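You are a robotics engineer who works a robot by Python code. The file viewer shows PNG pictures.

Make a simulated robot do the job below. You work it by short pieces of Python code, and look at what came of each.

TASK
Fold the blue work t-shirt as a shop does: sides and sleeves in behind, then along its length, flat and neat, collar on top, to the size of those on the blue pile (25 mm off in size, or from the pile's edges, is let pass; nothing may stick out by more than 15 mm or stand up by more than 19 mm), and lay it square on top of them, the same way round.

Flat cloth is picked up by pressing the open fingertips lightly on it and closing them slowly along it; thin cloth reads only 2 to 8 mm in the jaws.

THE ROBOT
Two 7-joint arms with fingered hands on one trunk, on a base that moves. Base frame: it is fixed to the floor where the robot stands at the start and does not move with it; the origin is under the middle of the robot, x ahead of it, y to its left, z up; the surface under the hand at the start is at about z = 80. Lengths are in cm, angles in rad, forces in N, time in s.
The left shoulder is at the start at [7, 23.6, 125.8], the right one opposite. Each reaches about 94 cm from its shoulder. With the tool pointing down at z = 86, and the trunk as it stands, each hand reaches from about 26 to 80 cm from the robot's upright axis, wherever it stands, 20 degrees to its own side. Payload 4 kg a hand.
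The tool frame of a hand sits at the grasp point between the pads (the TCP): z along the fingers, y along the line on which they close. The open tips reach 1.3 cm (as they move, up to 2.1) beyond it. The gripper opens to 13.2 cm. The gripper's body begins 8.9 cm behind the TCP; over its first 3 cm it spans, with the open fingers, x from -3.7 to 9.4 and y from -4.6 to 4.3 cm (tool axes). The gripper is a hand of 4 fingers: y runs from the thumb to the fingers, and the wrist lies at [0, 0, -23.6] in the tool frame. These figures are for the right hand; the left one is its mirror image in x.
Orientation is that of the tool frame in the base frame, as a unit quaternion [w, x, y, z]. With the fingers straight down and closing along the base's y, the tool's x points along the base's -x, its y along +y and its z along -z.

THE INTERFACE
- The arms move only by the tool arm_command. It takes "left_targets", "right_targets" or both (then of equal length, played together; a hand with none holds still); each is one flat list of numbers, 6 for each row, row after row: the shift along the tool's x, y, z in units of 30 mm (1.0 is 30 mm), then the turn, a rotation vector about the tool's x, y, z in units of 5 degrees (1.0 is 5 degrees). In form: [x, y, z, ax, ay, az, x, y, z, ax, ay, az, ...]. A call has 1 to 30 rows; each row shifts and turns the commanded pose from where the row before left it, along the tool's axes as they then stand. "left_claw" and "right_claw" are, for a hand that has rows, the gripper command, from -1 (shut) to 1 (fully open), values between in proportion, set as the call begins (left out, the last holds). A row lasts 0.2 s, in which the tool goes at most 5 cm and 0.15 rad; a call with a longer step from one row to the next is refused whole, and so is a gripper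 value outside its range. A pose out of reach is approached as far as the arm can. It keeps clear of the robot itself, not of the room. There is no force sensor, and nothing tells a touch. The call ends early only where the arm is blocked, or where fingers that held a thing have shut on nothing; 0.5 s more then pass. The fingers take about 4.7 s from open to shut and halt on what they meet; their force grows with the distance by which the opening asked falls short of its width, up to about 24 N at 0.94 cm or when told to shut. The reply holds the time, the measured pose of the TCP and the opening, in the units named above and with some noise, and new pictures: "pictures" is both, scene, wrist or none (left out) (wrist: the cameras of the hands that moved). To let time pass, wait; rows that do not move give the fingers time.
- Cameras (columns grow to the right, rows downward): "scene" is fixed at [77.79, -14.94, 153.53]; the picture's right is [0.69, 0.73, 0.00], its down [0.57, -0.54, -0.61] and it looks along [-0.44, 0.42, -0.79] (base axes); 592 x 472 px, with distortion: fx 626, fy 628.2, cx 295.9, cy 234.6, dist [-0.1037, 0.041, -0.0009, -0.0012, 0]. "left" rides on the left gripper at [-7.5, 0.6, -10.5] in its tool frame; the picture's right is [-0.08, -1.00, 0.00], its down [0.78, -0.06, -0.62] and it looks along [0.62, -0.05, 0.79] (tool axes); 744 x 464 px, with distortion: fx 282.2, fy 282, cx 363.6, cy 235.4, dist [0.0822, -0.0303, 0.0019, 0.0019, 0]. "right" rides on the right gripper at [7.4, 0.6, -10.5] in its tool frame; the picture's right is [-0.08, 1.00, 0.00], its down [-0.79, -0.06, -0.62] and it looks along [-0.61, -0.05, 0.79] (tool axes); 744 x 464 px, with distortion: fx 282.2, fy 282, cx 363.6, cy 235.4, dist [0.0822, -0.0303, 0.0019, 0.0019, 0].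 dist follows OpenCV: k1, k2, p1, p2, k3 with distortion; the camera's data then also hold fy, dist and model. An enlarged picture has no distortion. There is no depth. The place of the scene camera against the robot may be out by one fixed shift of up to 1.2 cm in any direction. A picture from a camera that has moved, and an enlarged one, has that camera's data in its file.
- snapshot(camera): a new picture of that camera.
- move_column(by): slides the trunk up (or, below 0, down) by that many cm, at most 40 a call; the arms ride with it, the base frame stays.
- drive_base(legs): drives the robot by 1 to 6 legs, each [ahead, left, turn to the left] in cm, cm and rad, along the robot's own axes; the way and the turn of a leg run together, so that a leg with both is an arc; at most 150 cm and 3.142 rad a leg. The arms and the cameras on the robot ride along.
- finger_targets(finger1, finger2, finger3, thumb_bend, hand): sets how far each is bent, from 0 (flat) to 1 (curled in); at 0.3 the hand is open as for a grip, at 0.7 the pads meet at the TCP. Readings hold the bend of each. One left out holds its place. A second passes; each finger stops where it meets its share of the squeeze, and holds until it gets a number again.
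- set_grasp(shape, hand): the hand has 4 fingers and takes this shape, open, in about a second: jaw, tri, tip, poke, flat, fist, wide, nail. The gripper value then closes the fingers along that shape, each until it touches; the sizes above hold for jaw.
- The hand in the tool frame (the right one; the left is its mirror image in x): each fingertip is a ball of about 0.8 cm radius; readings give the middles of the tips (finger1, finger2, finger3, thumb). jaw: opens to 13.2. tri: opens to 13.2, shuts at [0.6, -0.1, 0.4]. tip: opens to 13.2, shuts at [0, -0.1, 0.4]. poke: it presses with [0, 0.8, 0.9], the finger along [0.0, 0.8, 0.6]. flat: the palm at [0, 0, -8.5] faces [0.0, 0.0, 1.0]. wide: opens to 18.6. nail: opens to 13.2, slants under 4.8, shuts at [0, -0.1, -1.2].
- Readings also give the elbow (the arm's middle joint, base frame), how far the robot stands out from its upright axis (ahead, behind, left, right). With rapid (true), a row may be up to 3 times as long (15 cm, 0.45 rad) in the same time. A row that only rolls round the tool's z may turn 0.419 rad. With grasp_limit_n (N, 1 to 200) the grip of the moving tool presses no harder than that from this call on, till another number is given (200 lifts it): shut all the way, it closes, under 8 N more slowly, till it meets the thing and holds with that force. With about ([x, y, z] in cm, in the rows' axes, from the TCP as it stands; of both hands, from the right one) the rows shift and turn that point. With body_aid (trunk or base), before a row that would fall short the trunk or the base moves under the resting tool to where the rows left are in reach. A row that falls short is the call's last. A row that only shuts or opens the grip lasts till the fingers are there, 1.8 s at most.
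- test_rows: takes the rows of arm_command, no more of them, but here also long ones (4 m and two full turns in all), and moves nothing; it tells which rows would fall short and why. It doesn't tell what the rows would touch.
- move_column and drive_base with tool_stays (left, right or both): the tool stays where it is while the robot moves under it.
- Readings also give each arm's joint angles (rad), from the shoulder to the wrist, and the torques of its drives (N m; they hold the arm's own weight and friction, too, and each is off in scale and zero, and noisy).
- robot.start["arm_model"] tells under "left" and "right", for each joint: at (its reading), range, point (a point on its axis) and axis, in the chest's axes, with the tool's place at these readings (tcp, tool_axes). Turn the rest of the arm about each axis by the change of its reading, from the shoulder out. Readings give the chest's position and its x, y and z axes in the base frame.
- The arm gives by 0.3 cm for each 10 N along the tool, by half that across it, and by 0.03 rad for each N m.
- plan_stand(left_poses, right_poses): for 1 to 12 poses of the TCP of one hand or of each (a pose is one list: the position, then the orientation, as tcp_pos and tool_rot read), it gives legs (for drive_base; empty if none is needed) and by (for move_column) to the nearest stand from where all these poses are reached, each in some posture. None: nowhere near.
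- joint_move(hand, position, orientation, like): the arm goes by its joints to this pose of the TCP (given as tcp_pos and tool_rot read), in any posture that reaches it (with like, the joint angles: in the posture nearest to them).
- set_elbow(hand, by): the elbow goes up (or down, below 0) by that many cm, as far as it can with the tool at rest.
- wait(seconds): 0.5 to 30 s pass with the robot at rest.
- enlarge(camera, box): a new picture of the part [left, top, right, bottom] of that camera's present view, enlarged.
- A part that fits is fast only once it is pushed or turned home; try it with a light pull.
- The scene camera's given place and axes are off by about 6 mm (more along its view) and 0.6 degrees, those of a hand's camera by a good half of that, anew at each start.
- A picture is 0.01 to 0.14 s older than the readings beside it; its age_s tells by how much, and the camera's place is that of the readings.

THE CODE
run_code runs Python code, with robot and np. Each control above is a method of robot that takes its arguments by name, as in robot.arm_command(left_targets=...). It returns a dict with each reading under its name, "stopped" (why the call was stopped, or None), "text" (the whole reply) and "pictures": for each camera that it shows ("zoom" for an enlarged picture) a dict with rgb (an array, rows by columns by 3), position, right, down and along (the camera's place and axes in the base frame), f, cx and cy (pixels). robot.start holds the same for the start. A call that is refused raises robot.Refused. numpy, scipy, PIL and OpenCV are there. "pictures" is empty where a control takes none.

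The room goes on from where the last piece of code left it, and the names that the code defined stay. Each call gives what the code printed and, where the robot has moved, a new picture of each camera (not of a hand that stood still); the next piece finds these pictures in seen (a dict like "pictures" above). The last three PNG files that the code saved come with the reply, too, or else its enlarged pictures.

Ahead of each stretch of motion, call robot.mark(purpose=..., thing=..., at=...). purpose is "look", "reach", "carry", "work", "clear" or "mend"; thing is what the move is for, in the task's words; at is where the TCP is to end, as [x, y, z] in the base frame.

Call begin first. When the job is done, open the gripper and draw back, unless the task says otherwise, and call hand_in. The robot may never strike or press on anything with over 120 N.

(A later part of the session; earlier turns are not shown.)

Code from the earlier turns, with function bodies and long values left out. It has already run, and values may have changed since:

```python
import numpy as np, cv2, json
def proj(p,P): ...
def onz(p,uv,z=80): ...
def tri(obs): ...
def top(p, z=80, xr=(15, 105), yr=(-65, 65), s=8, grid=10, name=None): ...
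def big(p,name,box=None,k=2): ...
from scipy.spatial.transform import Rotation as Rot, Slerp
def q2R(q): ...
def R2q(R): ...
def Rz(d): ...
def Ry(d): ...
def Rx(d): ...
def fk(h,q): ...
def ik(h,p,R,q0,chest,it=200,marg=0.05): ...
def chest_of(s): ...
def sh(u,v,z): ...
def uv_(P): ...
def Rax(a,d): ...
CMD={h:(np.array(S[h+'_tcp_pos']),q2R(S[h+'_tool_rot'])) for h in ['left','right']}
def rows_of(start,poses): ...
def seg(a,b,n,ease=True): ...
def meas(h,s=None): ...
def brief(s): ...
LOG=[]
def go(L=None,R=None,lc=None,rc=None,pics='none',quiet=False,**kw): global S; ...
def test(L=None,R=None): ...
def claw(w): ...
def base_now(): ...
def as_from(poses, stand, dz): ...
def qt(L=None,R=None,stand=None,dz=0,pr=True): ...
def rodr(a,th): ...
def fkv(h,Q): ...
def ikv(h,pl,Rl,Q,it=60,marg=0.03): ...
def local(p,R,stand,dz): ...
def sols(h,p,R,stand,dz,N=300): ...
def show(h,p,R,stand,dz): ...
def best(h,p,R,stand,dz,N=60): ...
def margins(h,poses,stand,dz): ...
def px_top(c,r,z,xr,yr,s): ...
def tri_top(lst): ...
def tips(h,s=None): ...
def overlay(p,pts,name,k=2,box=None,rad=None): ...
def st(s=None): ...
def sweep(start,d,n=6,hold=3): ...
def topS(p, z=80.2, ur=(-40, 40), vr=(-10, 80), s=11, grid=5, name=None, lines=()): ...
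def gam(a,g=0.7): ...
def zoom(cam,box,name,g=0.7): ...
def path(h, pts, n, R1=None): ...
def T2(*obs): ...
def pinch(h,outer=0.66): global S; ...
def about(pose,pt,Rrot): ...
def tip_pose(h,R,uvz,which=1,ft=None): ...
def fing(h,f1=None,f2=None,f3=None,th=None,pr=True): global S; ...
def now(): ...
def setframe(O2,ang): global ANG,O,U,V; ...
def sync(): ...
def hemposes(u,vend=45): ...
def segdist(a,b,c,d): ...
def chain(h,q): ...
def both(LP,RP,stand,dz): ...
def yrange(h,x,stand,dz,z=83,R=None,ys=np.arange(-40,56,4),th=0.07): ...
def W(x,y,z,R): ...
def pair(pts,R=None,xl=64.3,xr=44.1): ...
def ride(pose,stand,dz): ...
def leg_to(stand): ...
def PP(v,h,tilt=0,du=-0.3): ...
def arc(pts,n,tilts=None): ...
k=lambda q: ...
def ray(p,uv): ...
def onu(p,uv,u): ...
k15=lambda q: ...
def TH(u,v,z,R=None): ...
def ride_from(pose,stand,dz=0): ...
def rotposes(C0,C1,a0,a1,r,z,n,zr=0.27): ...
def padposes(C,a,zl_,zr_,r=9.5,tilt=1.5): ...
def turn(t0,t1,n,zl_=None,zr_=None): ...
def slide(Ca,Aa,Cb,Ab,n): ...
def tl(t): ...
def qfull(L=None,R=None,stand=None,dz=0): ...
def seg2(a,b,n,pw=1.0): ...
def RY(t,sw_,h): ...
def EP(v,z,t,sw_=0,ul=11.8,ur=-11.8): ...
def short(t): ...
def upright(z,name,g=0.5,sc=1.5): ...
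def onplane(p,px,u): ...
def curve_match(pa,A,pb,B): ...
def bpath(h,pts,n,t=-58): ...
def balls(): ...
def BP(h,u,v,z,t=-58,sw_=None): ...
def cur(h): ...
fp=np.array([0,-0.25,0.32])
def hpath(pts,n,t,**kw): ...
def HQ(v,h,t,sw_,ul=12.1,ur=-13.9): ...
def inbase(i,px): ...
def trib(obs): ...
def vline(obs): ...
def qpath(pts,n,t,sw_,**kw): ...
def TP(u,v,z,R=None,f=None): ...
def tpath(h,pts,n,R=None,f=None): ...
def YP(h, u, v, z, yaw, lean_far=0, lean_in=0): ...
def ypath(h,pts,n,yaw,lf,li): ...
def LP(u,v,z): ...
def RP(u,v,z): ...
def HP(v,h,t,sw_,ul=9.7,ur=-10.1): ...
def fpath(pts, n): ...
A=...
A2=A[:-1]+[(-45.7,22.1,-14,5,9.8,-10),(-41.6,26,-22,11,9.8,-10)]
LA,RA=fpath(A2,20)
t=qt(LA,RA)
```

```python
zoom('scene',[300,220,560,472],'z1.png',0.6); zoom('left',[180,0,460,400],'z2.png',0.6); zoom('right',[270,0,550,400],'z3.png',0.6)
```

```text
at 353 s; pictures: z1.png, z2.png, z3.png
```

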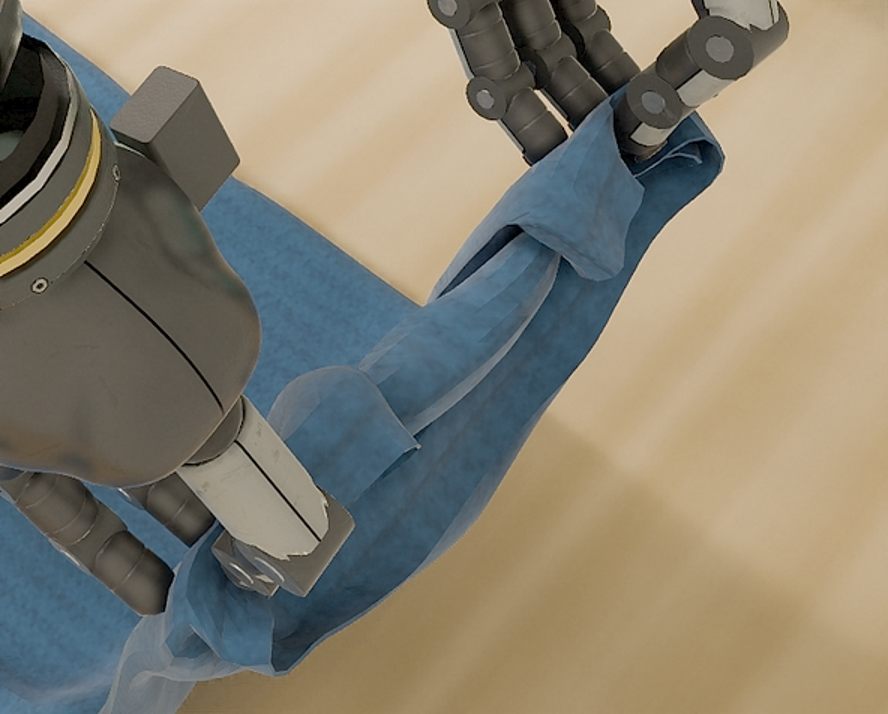

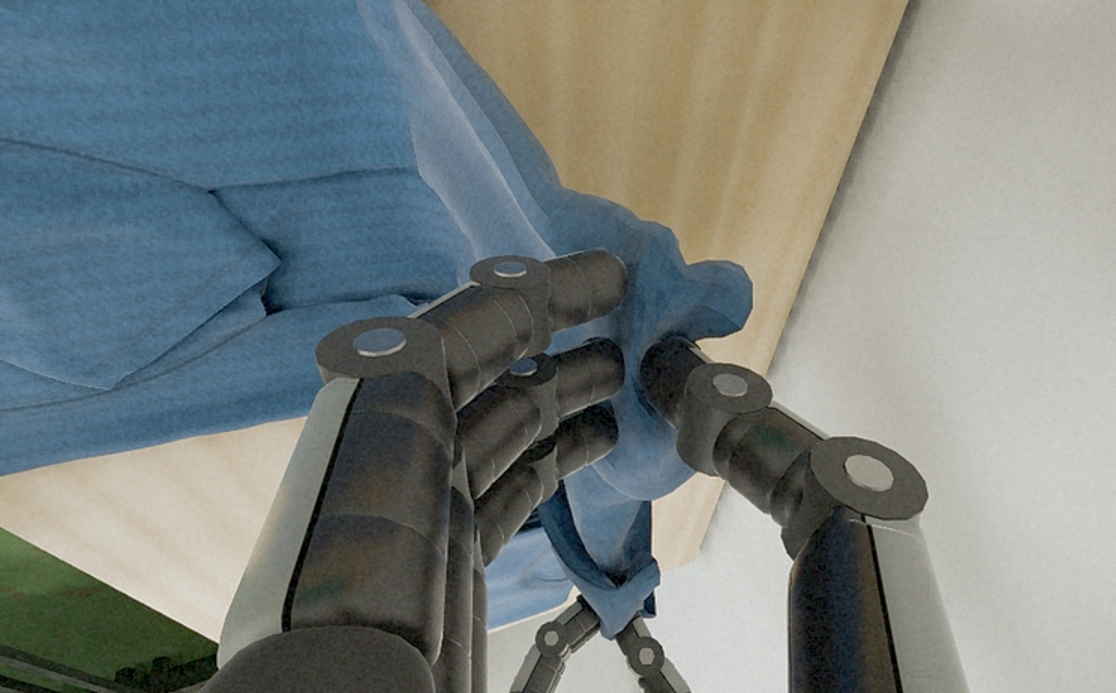

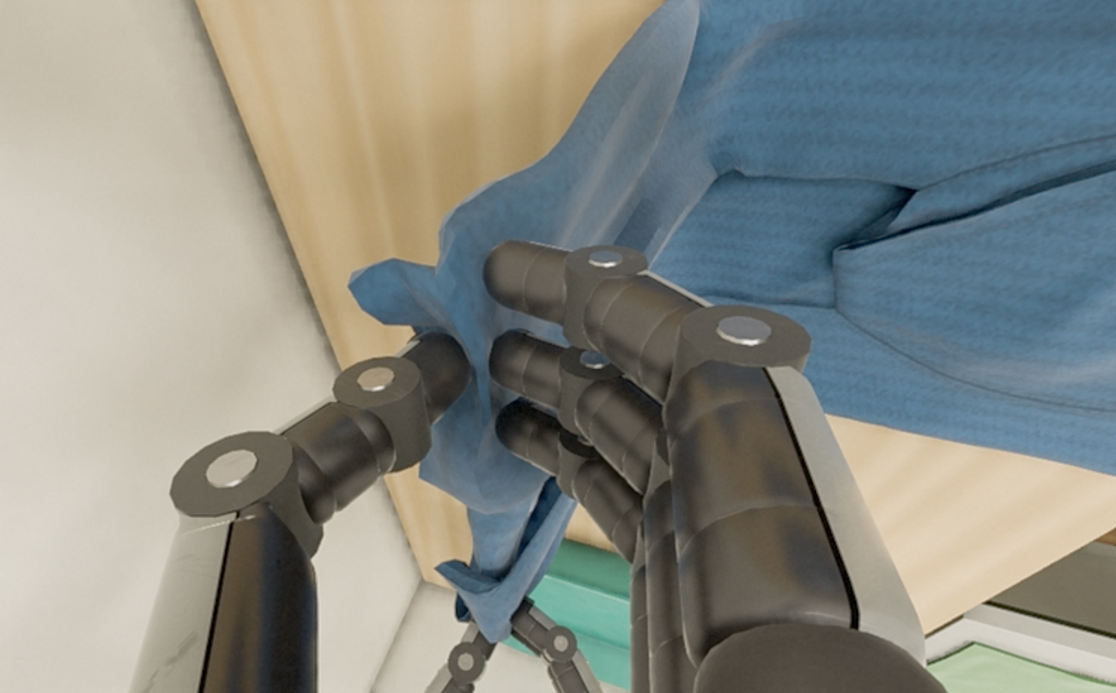

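```python
zs=zoom('scene',[400,230,560,390],'z1.png',0.6); zl=zoom('left',[290,260,420,400],'z2.png',0.5); zr=zoom('right',[310,260,440,400],'z3.png',0.5)
print(zs['rgb'].shape,zl['rgb'].shape,zr['rgb'].shape)
```

```text
(476, 592, 3) (462, 744, 3) (462, 744, 3)
at 353 s; pictures: z1.png, z2.png, z3.png
```

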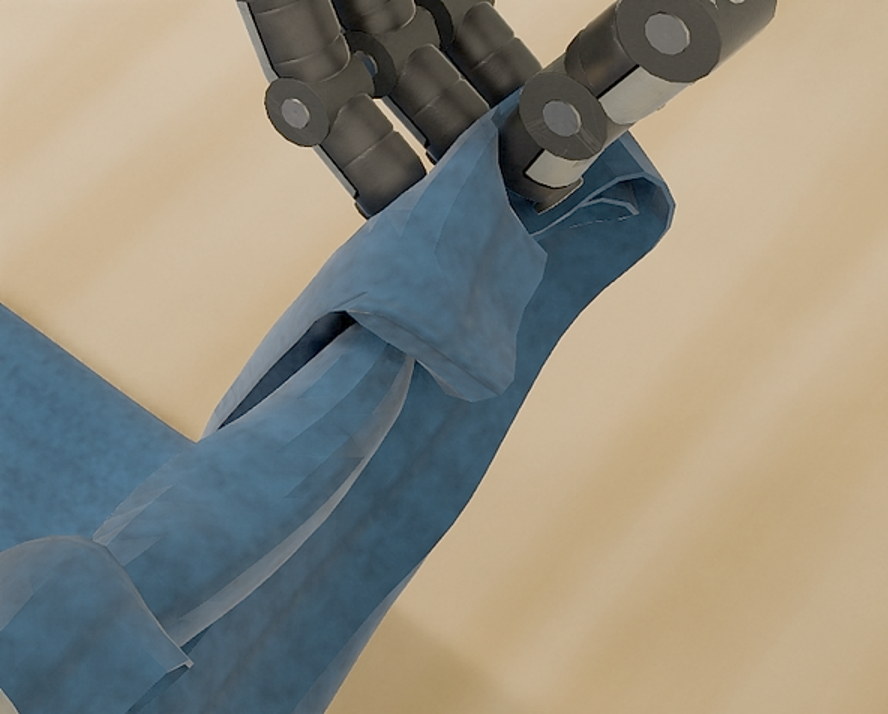

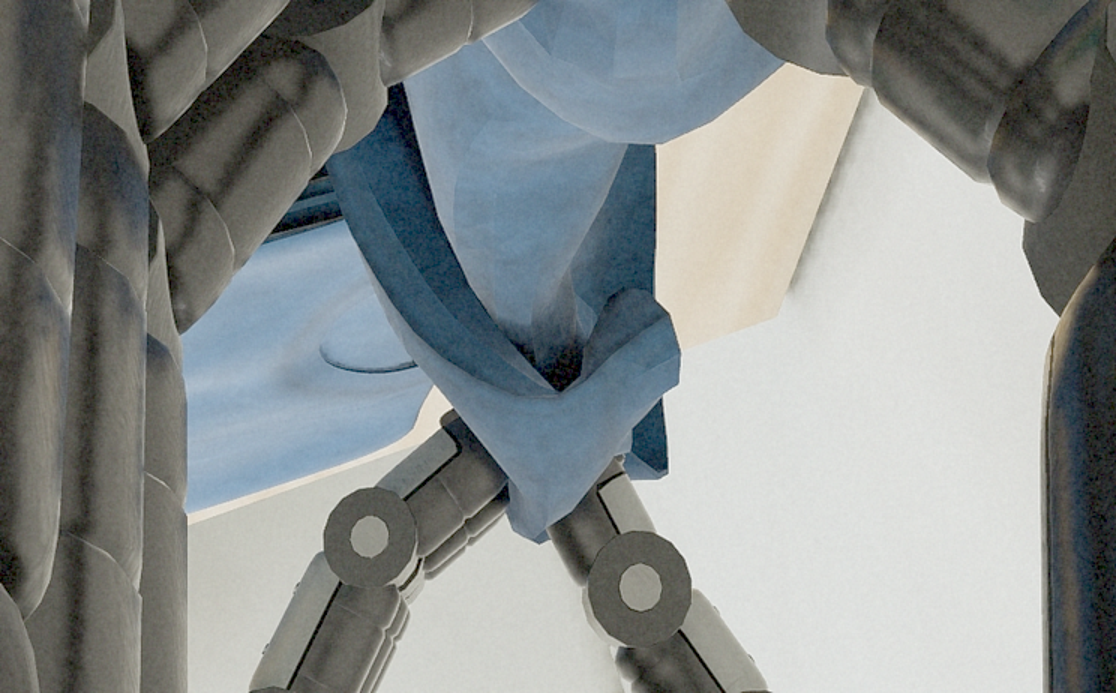

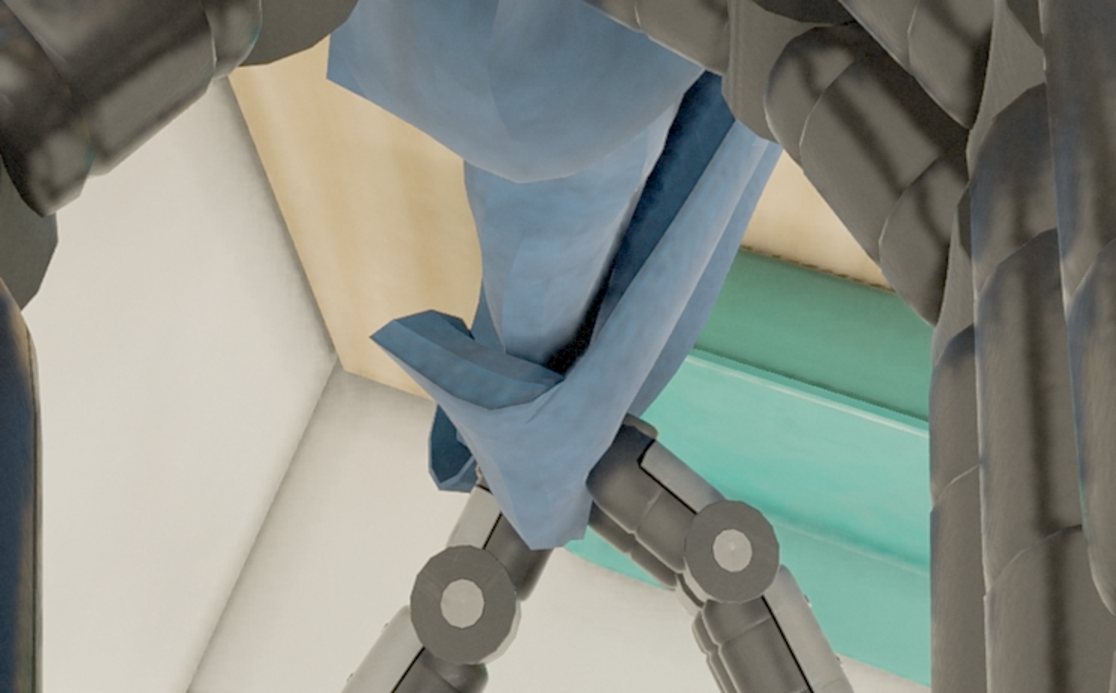

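```python
zs2=zoom('scene',[300,220,560,472],'z1.png',0.6)
B=[(722,160),(700,195),(650,245),(610,320),(560,385),(520,445),(480,510),(410,570),(330,635),(280,675)]
curve_match(zl,[(665,473),(662,400),(657,300),(657,220),(657,148)],zs2,B)
print('left corner',T2((zs,(672,215)),(zr,(432,470))))
print('back hem'); curve_match(zl,[(625,148),(600,200),(575,255)],zs2,[(555,260),(545,295),(500,350),(450,400),(415,430)])
for h in ['left','right']:
    p,R=meas(h); X=p+R@fp; print(h,uv_(X),X[2])
```

```text
(665, 473) [-11.99 -44.93 105.68] [0.29 0.29] 269
    (662, 400) [-11.52 -45.05 104.4 ] [0. 0.] 269
    (657, 300) [ -9.29 -45.21 103.12] [0. 0.] 241
    (657, 220) [ -7.48 -45.36 102.23] [0. 0.] 226
    (657, 148) [ -5.84 -45.48 101.5 ] [0.01 0.01] 214
left corner (array([ 11.25, -44.95, 105.98]), array([0.41, 0.41]))
back hem
    (625, 148) [ -1.12 -43.45 103.74] [0. 0.] 92
    (600, 200) [ -2.62 -43.2  103.75] [0.07 0.07] 119
    (575, 255) [ -2.98 -42.93 104.34] [0.45 0.45] 119
left [  9.87 -41.64] 106.02174142654191
right [-10.03 -41.58] 106.30006429884568
at 353 s; pictures: z1.png
```

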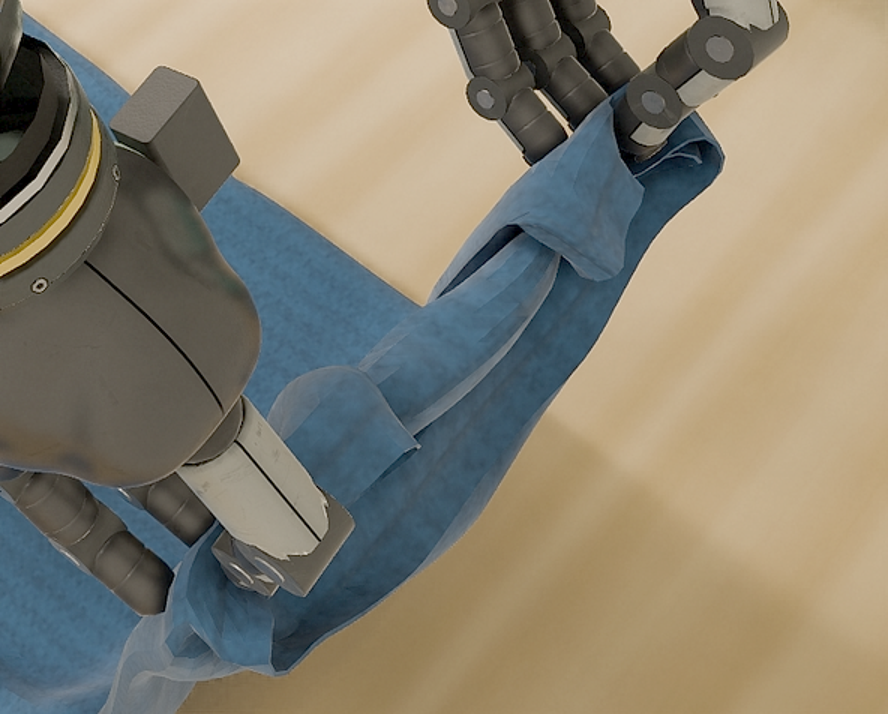

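```python
q=[ride(CMD[h],(8,-6,6),0) for h in ['left','right']]
robot.mark(purpose='work',thing='fold the hem of the blue work t-shirt up to the shoulders',at=[float(x) for x in (q[0][0]+q[1][0])/2])
S=robot.drive_base(legs=[leg_to((8,-6.2,6))]); LOG.append(S); sync(); brief(S)
for h in ['left','right']:
    p,R=meas(h); X=p+R@fp; print(h,uv_(X),X[2])
zs=zoom('scene',[150,130,470,400],'z1.png',0.6)
```

```text
t 355.0 stopped None base [8.22, -6.58, 0.103] chest z 127.83
  left [ 52.83  21.06 106.24] err [0. 0. 0.] rot err [0. 0. 0.] w 1.64 bend [0.68, 0.7, 0.68, 0.69]
     q [2.058, 1.148, -1.864, 2.344, -1.197, 0.0, -0.501] tq [16.89, -7.77, 6.45, -2.04, 0.9, -0.19, -0.02] elb [24.6, 49.68, 134.99]
  right [ 52.77   1.03 106.56] err [0. 0. 0.] rot err [0. 0. 0.] w 1.66 bend [0.68, 0.69, 0.68, 0.69]
     q [2.054, 0.236, -1.768, 2.182, -1.237, -0.089, 0.45] tq [15.94, 0.73, 7.88, -1.5, 0.13, -0.57, -0.02] elb [48.49, -30.99, 143.37]
left [ 10.22 -28.6 ] 106.04146169430479
right [ -9.66 -27.5 ] 106.36187187269297
at 355 s; pictures: scene, right, left, z1.png
```

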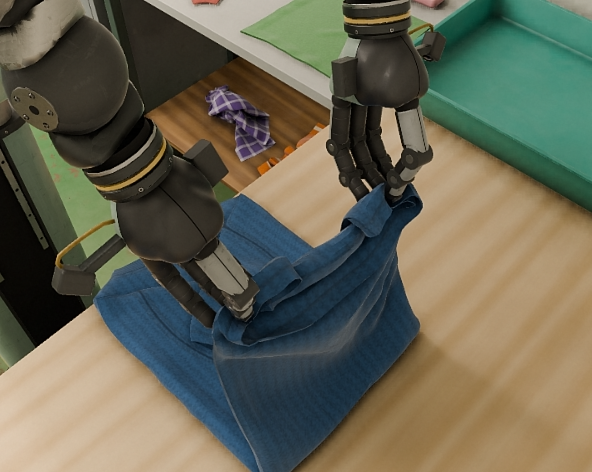

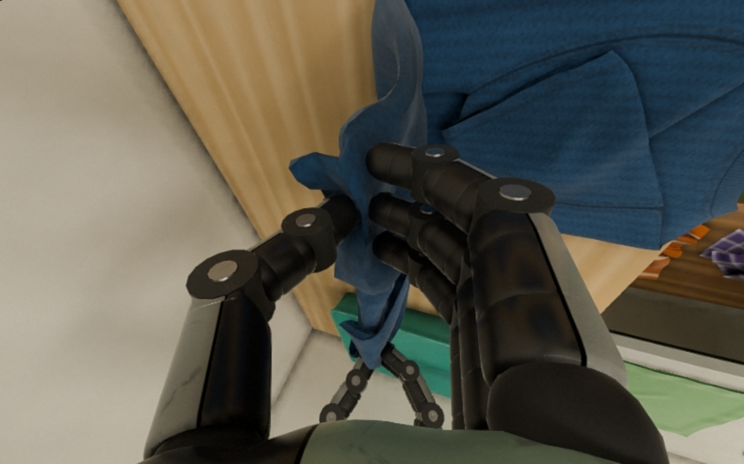

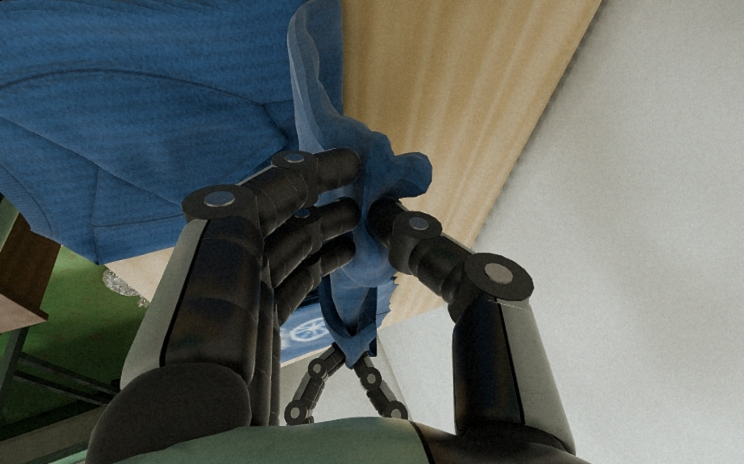

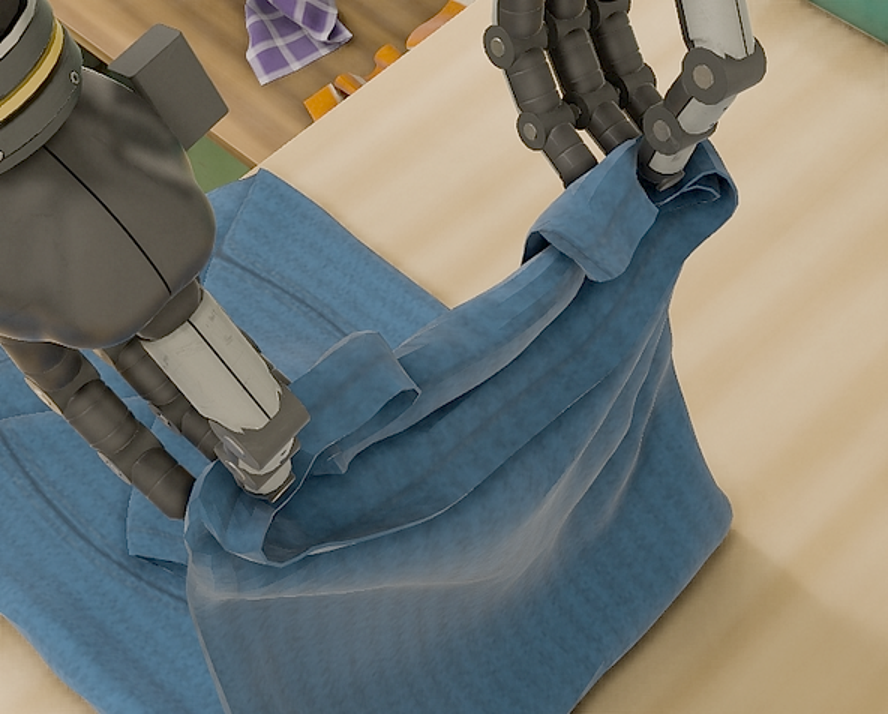

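```python
FS=(-22,6.9,3)
qs=[(-28,26,-22,11),(-22.7,25.3,-24,10),(-16.5,20.3,-25,7),(-9.4,10.6,-28,2),(-6.5,6,-30,0),(-4.3,2,-30,0),(-1,2,-30,0),(-1,3,-40,0),(-1,3,-55,22),(4,-1,-58,22),(1,0.5,-58,22)]
ps=[HP(*q) for q in qs]
for dz in [2,13]:
    print(dz,np.round(both([p[0] for p in ps],[p[1] for p in ps],FS,dz),2)[:,:2].tolist())
for dz in [0,5,11]:
    L=[ps[0][0]];R=[ps[0][1]]
    for a,b in zip(ps[:-1],ps[1:]):
        L+=seg(a[0],b[0],2,False); R+=seg(a[1],b[1],2,False)
    print(dz,qt(L,R,stand=FS,dz=dz,pr=False)[:400])
```

```text
2 [[0.5, 0.5], [0.49, 0.48], [0.5, 0.51], [0.45, 0.46], [0.39, 0.43], [0.43, 0.44], [0.39, 0.45], [0.41, 0.4], [0.4, 0.39], [0.47, 0.47], [0.47, 0.46]]
13 [[0.57, 0.57], [0.58, 0.57], [0.54, 0.55], [0.57, 0.57], [0.6, 0.69], [0.8, 0.79], [0.72, 0.71], [0.67, 0.66], [0.75, 0.74], [0.72, 0.7], [0.78, 0.78]]
0 every row is in reach
5 every row is in reach
11 every row is in reach
at 356 s; pictures: scene
```

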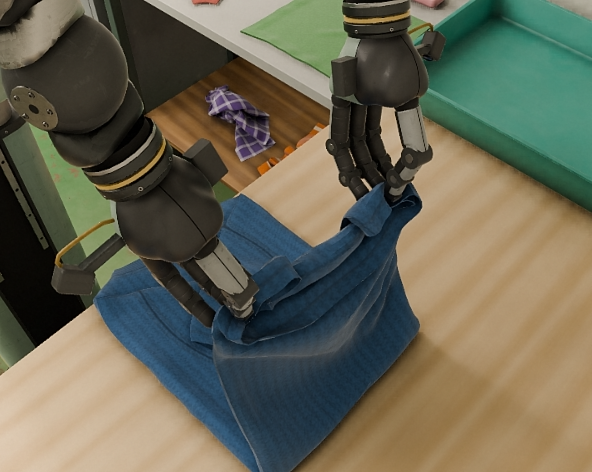

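```python
robot.mark(purpose='work',thing='fold the hem of the blue work t-shirt up to the shoulders',at=[float(x) for x in (CMD['left'][0]+CMD['right'][0])/2])
S=robot.drive_base(legs=[leg_to(FS)],tool_stays='both'); LOG.append(S); brief(S); sync()
Bp=[(-22.7,25.2,-24,10,9.8,-10.1),(-16.6,20.2,-25,7,9.8,-10.2),(-13,15.5,-26,5,9.8,-10.2),(-9.6,10.6,-28,2,9.8,-10.2),(-7,6.2,-30,0,9.8,-10.2)]
LB,RB=fpath(Bp,20); qt(LB,RB)
for l in LB: X=l[0]+l[1]@fp; print(np.round(uv_(X),1),round(X[2]-80.2,1),round(np.hypot(uv_(X)[1]+33,X[2]-80.2),1))
```

```text
t 363.3 stopped None base [-22.3, 7.01, 0.06] chest z 127.9
  left [ 52.95  20.83 106.24] err [ 0.12 -0.23  0.  ] rot err [ 0.2 -0.1  0.1] w 1.64 bend [0.68, 0.7, 0.68, 0.69]
     q [1.859, 0.311, -1.922, 1.105, -1.038, 0.227, -0.775] tq [34.09, -0.7, 6.08, -3.18, 0.85, -0.1, 0.03] elb [15.9, 40.39, 136.49]
  right [ 52.89   0.84 106.54] err [ 0.12 -0.19 -0.02] rot err [0.2 0.1 0.1] w 1.66 bend [0.68, 0.69, 0.68, 0.69]
     q [1.918, 0.33, -1.998, 1.215, -0.998, 0.209, -0.581] tq [24.01, -2.25, 8.25, -2.25, 0.8, -0.24, 0.02] elb [18.59, -22.99, 138.21]
(np.float64(-22.3), np.float64(7.01), np.float64(3.437746770784939)) 0 every row is in reach
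[  9.9 -27.8] 25.9 26.4
[  9.9 -26.7] 25.8 26.6
[  9.9 -25.4] 25.8 26.9
[  9.8 -24. ] 25.6 27.1
[  9.8 -22.6] 25.1 27.2
[  9.8 -21.1] 24.4 27.1
[  9.8 -19.6] 23.3 26.9
[  9.8 -18.2] 22.0 26.5
[  9.8 -16.9] 20.5 26.1
[  9.8 -15.6] 19.0 25.7
[  9.8 -14.4] 17.4 25.5
[  9.8 -13.3] 15.9 25.3
[  9.8 -12.2] 14.4 25.3
[  9.8 -11.2] 12.9 25.4
[  9.8 -10.2] 11.6 25.5
[ 9.8 -9.4] 10.2 25.8
[ 9.8 -8.6] 9.0 26.0
[ 9.8 -8. ] 7.9 26.2
[ 9.8 -7.4] 7.0 26.5
[ 9.8 -7. ] 6.2 26.7
at 363 s; pictures: scene
```

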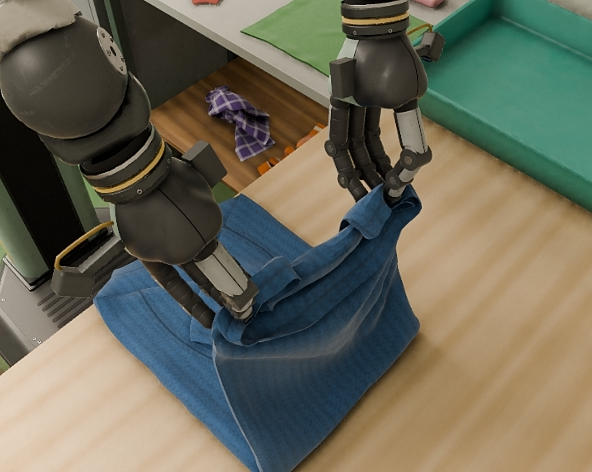

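```python
robot.mark(purpose='work',thing='fold the hem of the blue work t-shirt up to the shoulders',at=[float(x) for x in (LB[-1][0]+RB[-1][0])/2])
go(LB,RB)
p=robot.snapshot(camera='scene')['pictures']['scene']
topS(p,81.0,(-22,22),(-42,8),18,name='t0.png')
zs=zoom('scene',[70,130,440,472],'z1.png',0.6)
```

```text
t 368.4 stopped None base [-22.3, 7.01, 0.06] chest z 127.94
  left [31.27 19.49 86.48] err [ 0.02  0.06 -0.07] rot err [-0.1  0.3 -0. ] w 1.64 bend [0.68, 0.7, 0.68, 0.69]
     q [1.609, 0.415, -2.065, 1.957, -1.063, -0.661, -0.091] tq [25.55, -0.23, 5.91, 1.18, 0.0, -0.4, -0.02] elb [15.69, 44.1, 127.7]
  right [32.37 -0.49 86.62] err [ 0.07  0.05 -0.08] rot err [-0.   0.   0.2] w 1.66 bend [0.68, 0.69, 0.68, 0.69]
     q [1.679, 0.398, -2.159, 1.977, -0.993, -0.639, -0.068] tq [18.42, -1.85, 7.81, 1.44, 0.17, -0.55, 0.0] elb [19.61, -25.42, 129.8]
at 368 s; pictures: scene, right, left, t0.png, z1.png
```

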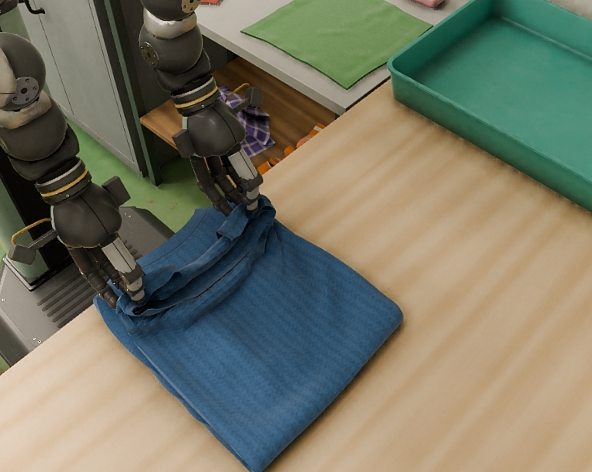

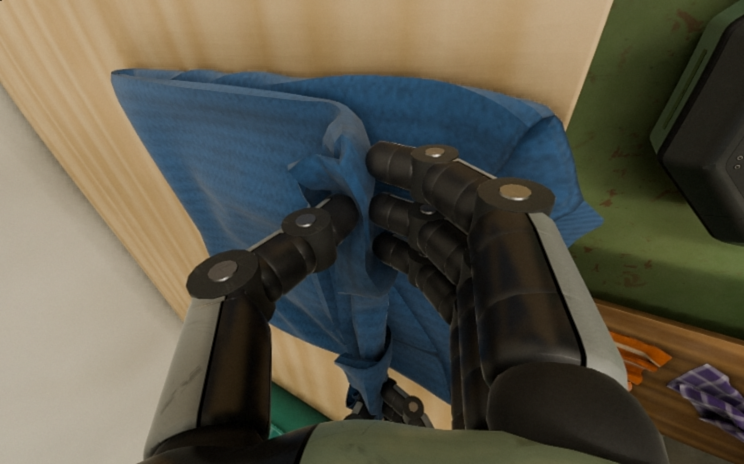

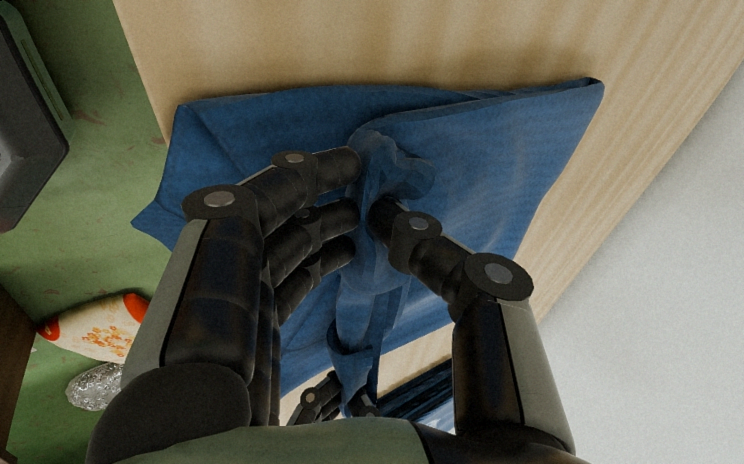

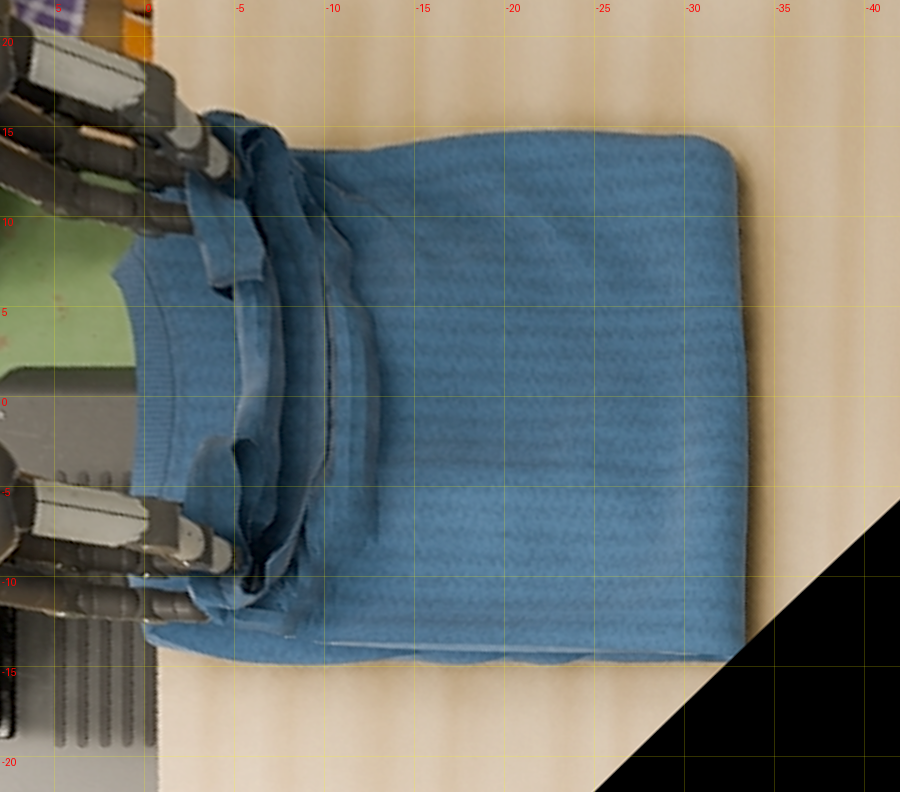

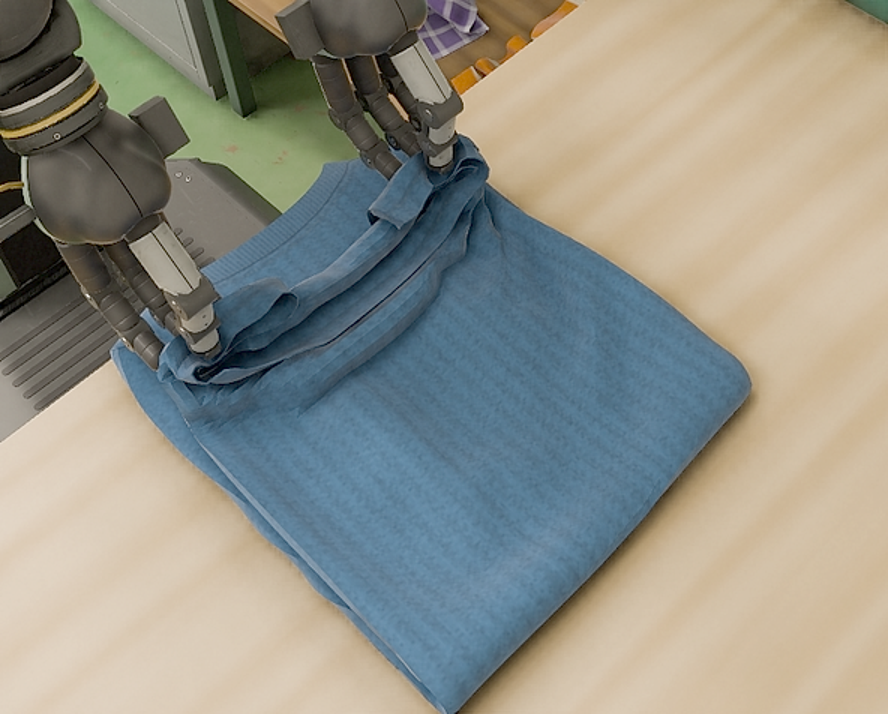

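```python
zs=zoom('scene',[95,180,305,360],'z1.png',0.6); zl=zoom('left',[300,100,500,440],'z2.png',0.55); zr=zoom('right',[240,100,440,440],'z3.png',0.55)
```

```text
at 368 s; pictures: z1.png, z2.png, z3.png
```

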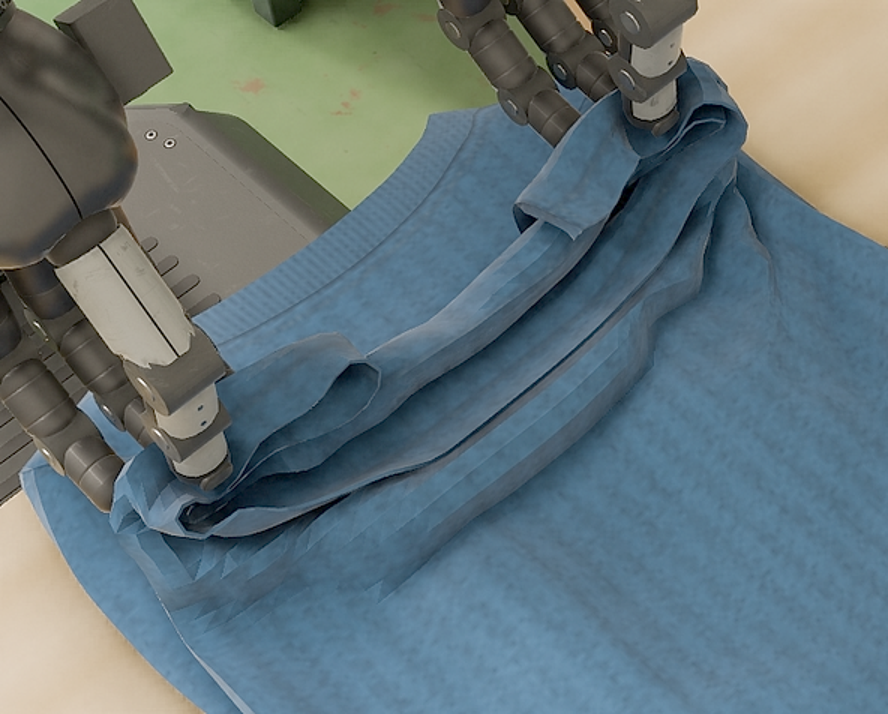

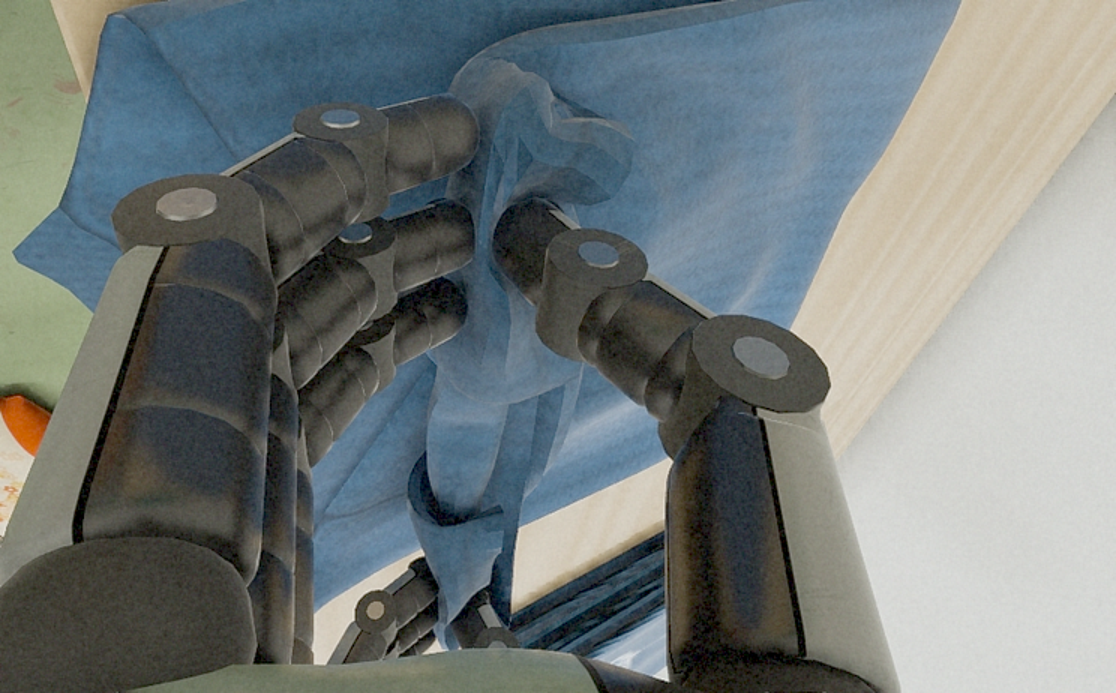

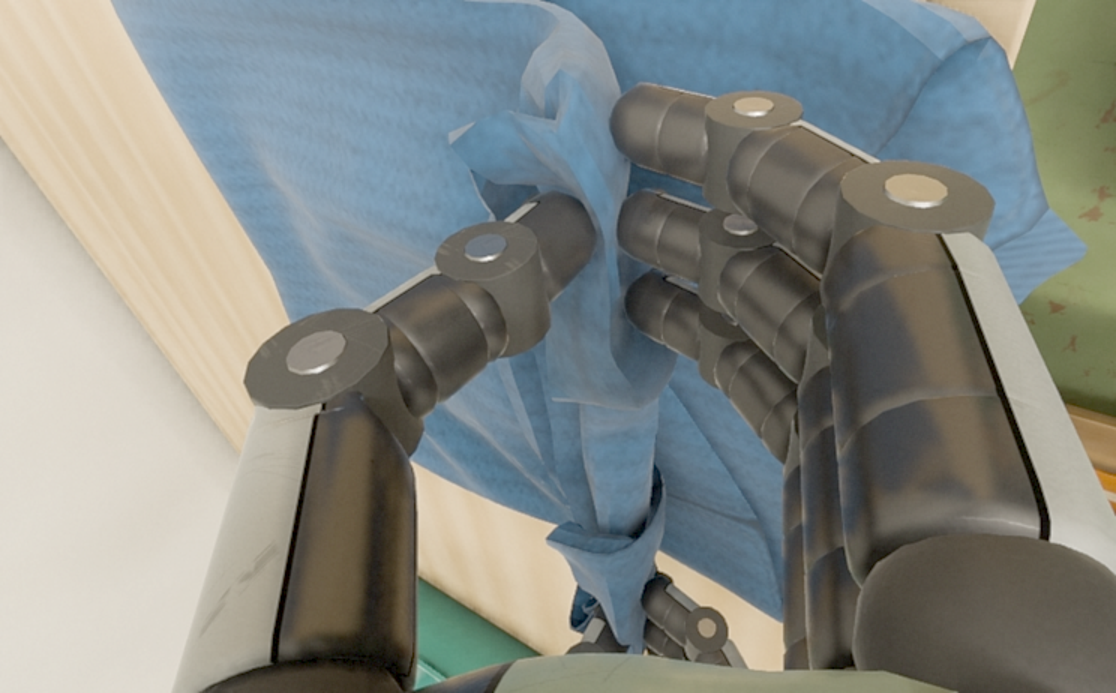

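```python
Cp=[(-5.3,4.2,-30,0,9.8,-10.2),(-4.4,2.8,-30,0,9.8,-10.2),(-4.2,1.5,-30,0,9.8,-10.2)]
LC,RC=fpath(Cp,8); t=qt(LC,RC)
if 'every row' in t:
    robot.mark(purpose='work',thing='fold the hem of the blue work t-shirt up to the shoulders',at=[float(x) for x in (LC[-1][0]+RC[-1][0])/2])
    go(LC,RC); st(); balls()
    p=robot.snapshot(camera='scene')['pictures']['scene']
    topS(p,81.0,(-22,22),(-42,8),18,name='t0.png')
    zs=zoom('scene',[85,170,305,360],'z1.png',0.6)
```

```text
(np.float64(-22.3), np.float64(7.01), np.float64(3.437746770784939)) 0 every row is in reach
t 370.5 stopped None base [-22.31, 7.01, 0.06] chest z 127.96
  left [28.42 19.41 81.97] err [-0.04  0.12  0.12] rot err [-0.1  0.1  0. ] w 1.53 bend [0.69, 0.7, 0.68, 0.69]
     q [1.511, 0.398, -2.115, 1.951, -1.005, -0.775, -0.096] tq [22.57, -1.58, 4.79, 2.27, 0.05, 0.13, 0.02] elb [15.71, 43.6, 124.41]
  right [29.64 -0.59 82.24] err [0.14 0.1  0.24] rot err [-0.1 -0.3  0.2] w 1.57 bend [0.69, 0.69, 0.69, 0.69]
     q [1.58, 0.374, -2.203, 1.969, -0.946, -0.752, -0.065] tq [15.22, -2.31, 5.83, 2.76, 0.25, 0.5, 0.11] elb [19.8, -24.69, 126.41]
left cmd z 81.85 z 81.97 tips z [81.04 81.06 81.03 82.2 ] ft [ 0.97  0.51  1.05  0.45  1.06  0.48 -0.98  0.3 ] w 1.53 tq [22.57, -1.58, 4.79, 2.27, 0.05, 0.13, 0.02]
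right cmd z 82.00 z 82.24 tips z [81.33 81.28 81.26 82.52] ft [ 1.07  0.43  1.04  0.51  1.07  0.5  -1.    0.26] w 1.57 tq [15.22, -2.31, 5.83, 2.76, 0.25, 0.5, 0.11]
left [[12.18, -3.21, 81.04], [9.86, -3.11, 81.06], [7.63, -3.12, 81.03], [9.88, -4.79, 82.2]]
right [[-12.44, -3.27, 81.33], [-10.09, -3.32, 81.28], [-7.84, -3.28, 81.26], [-10.07, -4.96, 82.52]]
at 371 s; pictures: scene, right, left, t0.png, z1.png
```

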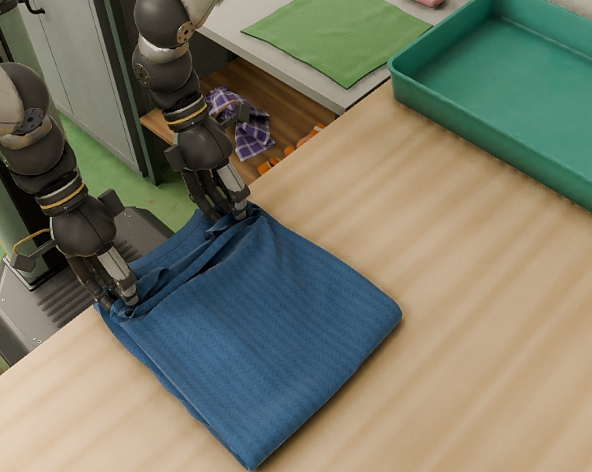

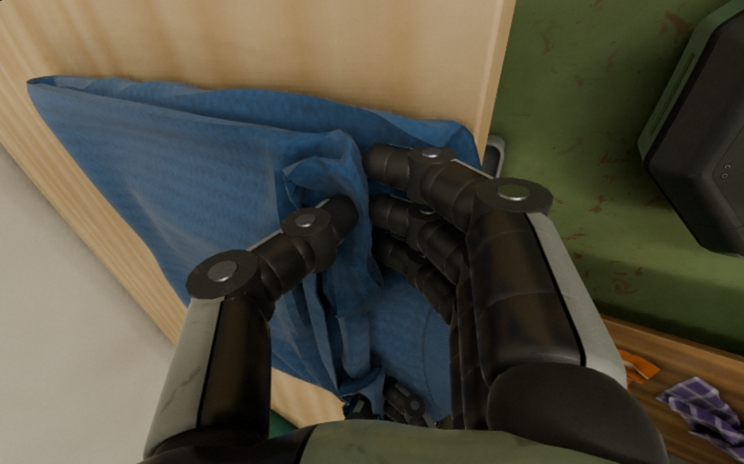

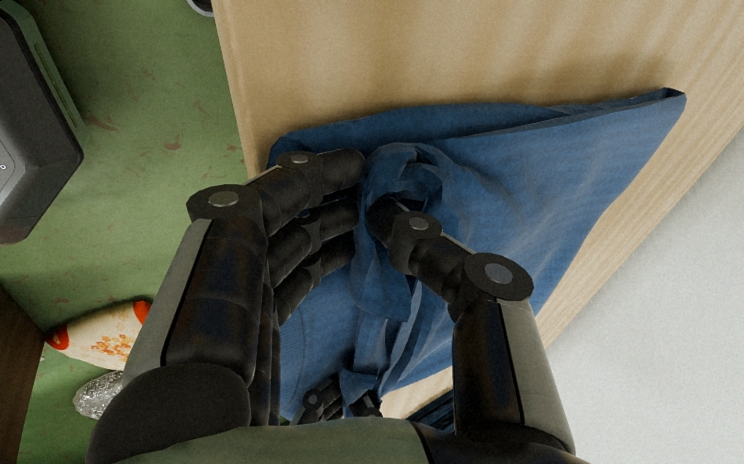

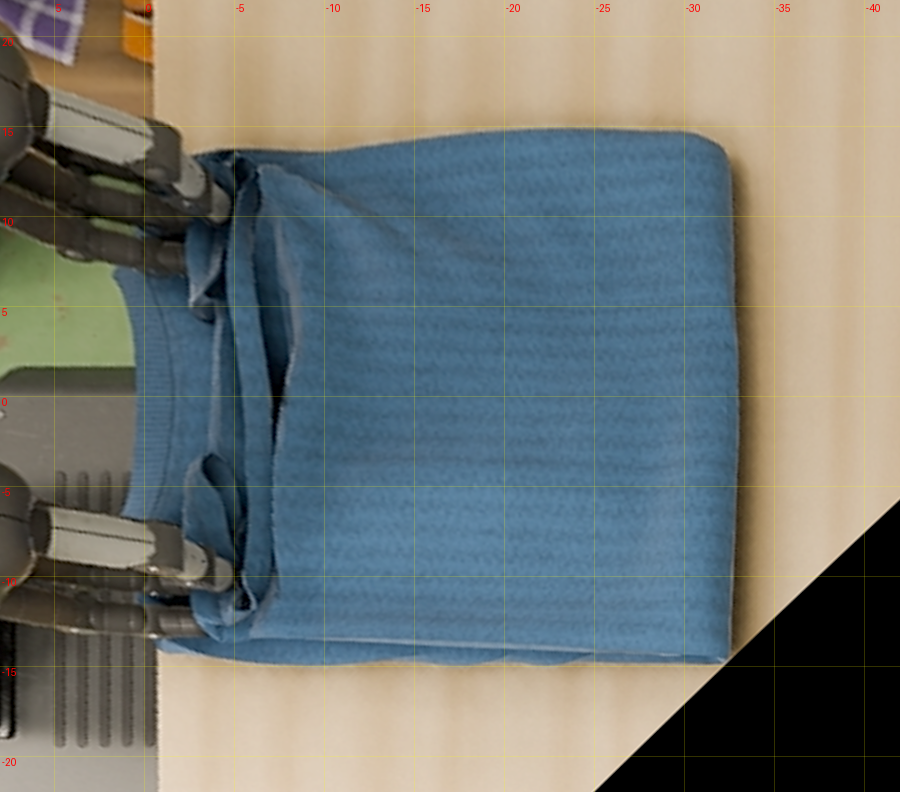

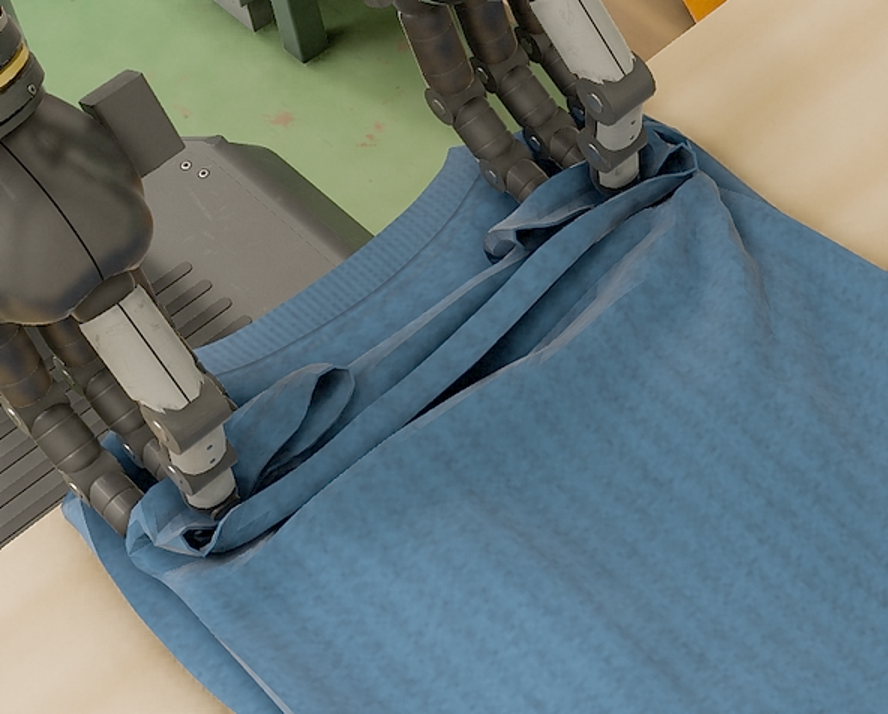

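```python
LD,RD_=fpath([(-1.2,1.5,-30,0,9.8,-10.2)],9); t=qt(LD,RD_)
if 'every row' in t:
    robot.mark(purpose='work',thing='draw the folded blue work t-shirt to the table edge',at=[float(x) for x in (LD[-1][0]+RD_[-1][0])/2])
    go(LD,RD_); st(); balls()
    p=robot.snapshot(camera='scene')['pictures']['scene']
    topS(p,81.0,(-22,22),(-42,8),18,name='t0.png')
    zs=zoom('scene',[70,160,290,350],'z1.png',0.6)
```

```text
(np.float64(-22.31), np.float64(7.01), np.float64(3.437746770784939)) 0 every row is in reach
t 373.1 stopped None base [-22.31, 7.01, 0.06] chest z 127.83
  left [25.52 19.29 81.97] err [0.06 0.16 0.12] rot err [-0.2 -0.1 -0.1] w 1.46 bend [0.7, 0.7, 0.68, 0.69]
     q [1.511, 0.382, -2.136, 2.035, -1.066, -0.831, 0.021] tq [21.4, -1.56, 4.28, 3.35, -0.34, 0.09, 0.09] elb [15.9, 43.11, 124.2]
  right [26.8  -0.7  82.19] err [0.29 0.14 0.19] rot err [ 0.1 -0.4  0.2] w 1.55 bend [0.7, 0.69, 0.69, 0.69]
     q [1.576, 0.356, -2.215, 2.047, -1.007, -0.808, 0.047] tq [13.39, -2.25, 4.82, 3.75, -0.1, 0.82, 0.06] elb [19.87, -24.09, 126.1]
left cmd z 81.85 z 81.97 tips z [81.06 81.05 81.03 82.2 ] ft [ 0.91  0.52  1.05  0.45  1.06  0.48 -0.98  0.3 ] w 1.46 tq [21.4, -1.56, 4.28, 3.35, -0.34, 0.09, 0.09]
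right cmd z 82.00 z 82.19 tips z [81.32 81.35 81.24 82.48] ft [ 0.93  0.46  1.02  0.38  1.07  0.48 -1.07  0.29] w 1.55 tq [13.39, -2.25, 4.82, 3.75, -0.1, 0.82, 0.06]
left [[12.33, -0.37, 81.06], [9.9, -0.21, 81.05], [7.67, -0.21, 81.03], [9.91, -1.89, 82.2]]
right [[-12.33, -0.56, 81.32], [-10.09, -0.44, 81.35], [-7.77, -0.44, 81.24], [-10.01, -2.19, 82.48]]
at 374 s; pictures: scene, right, left, t0.png, z1.png
```

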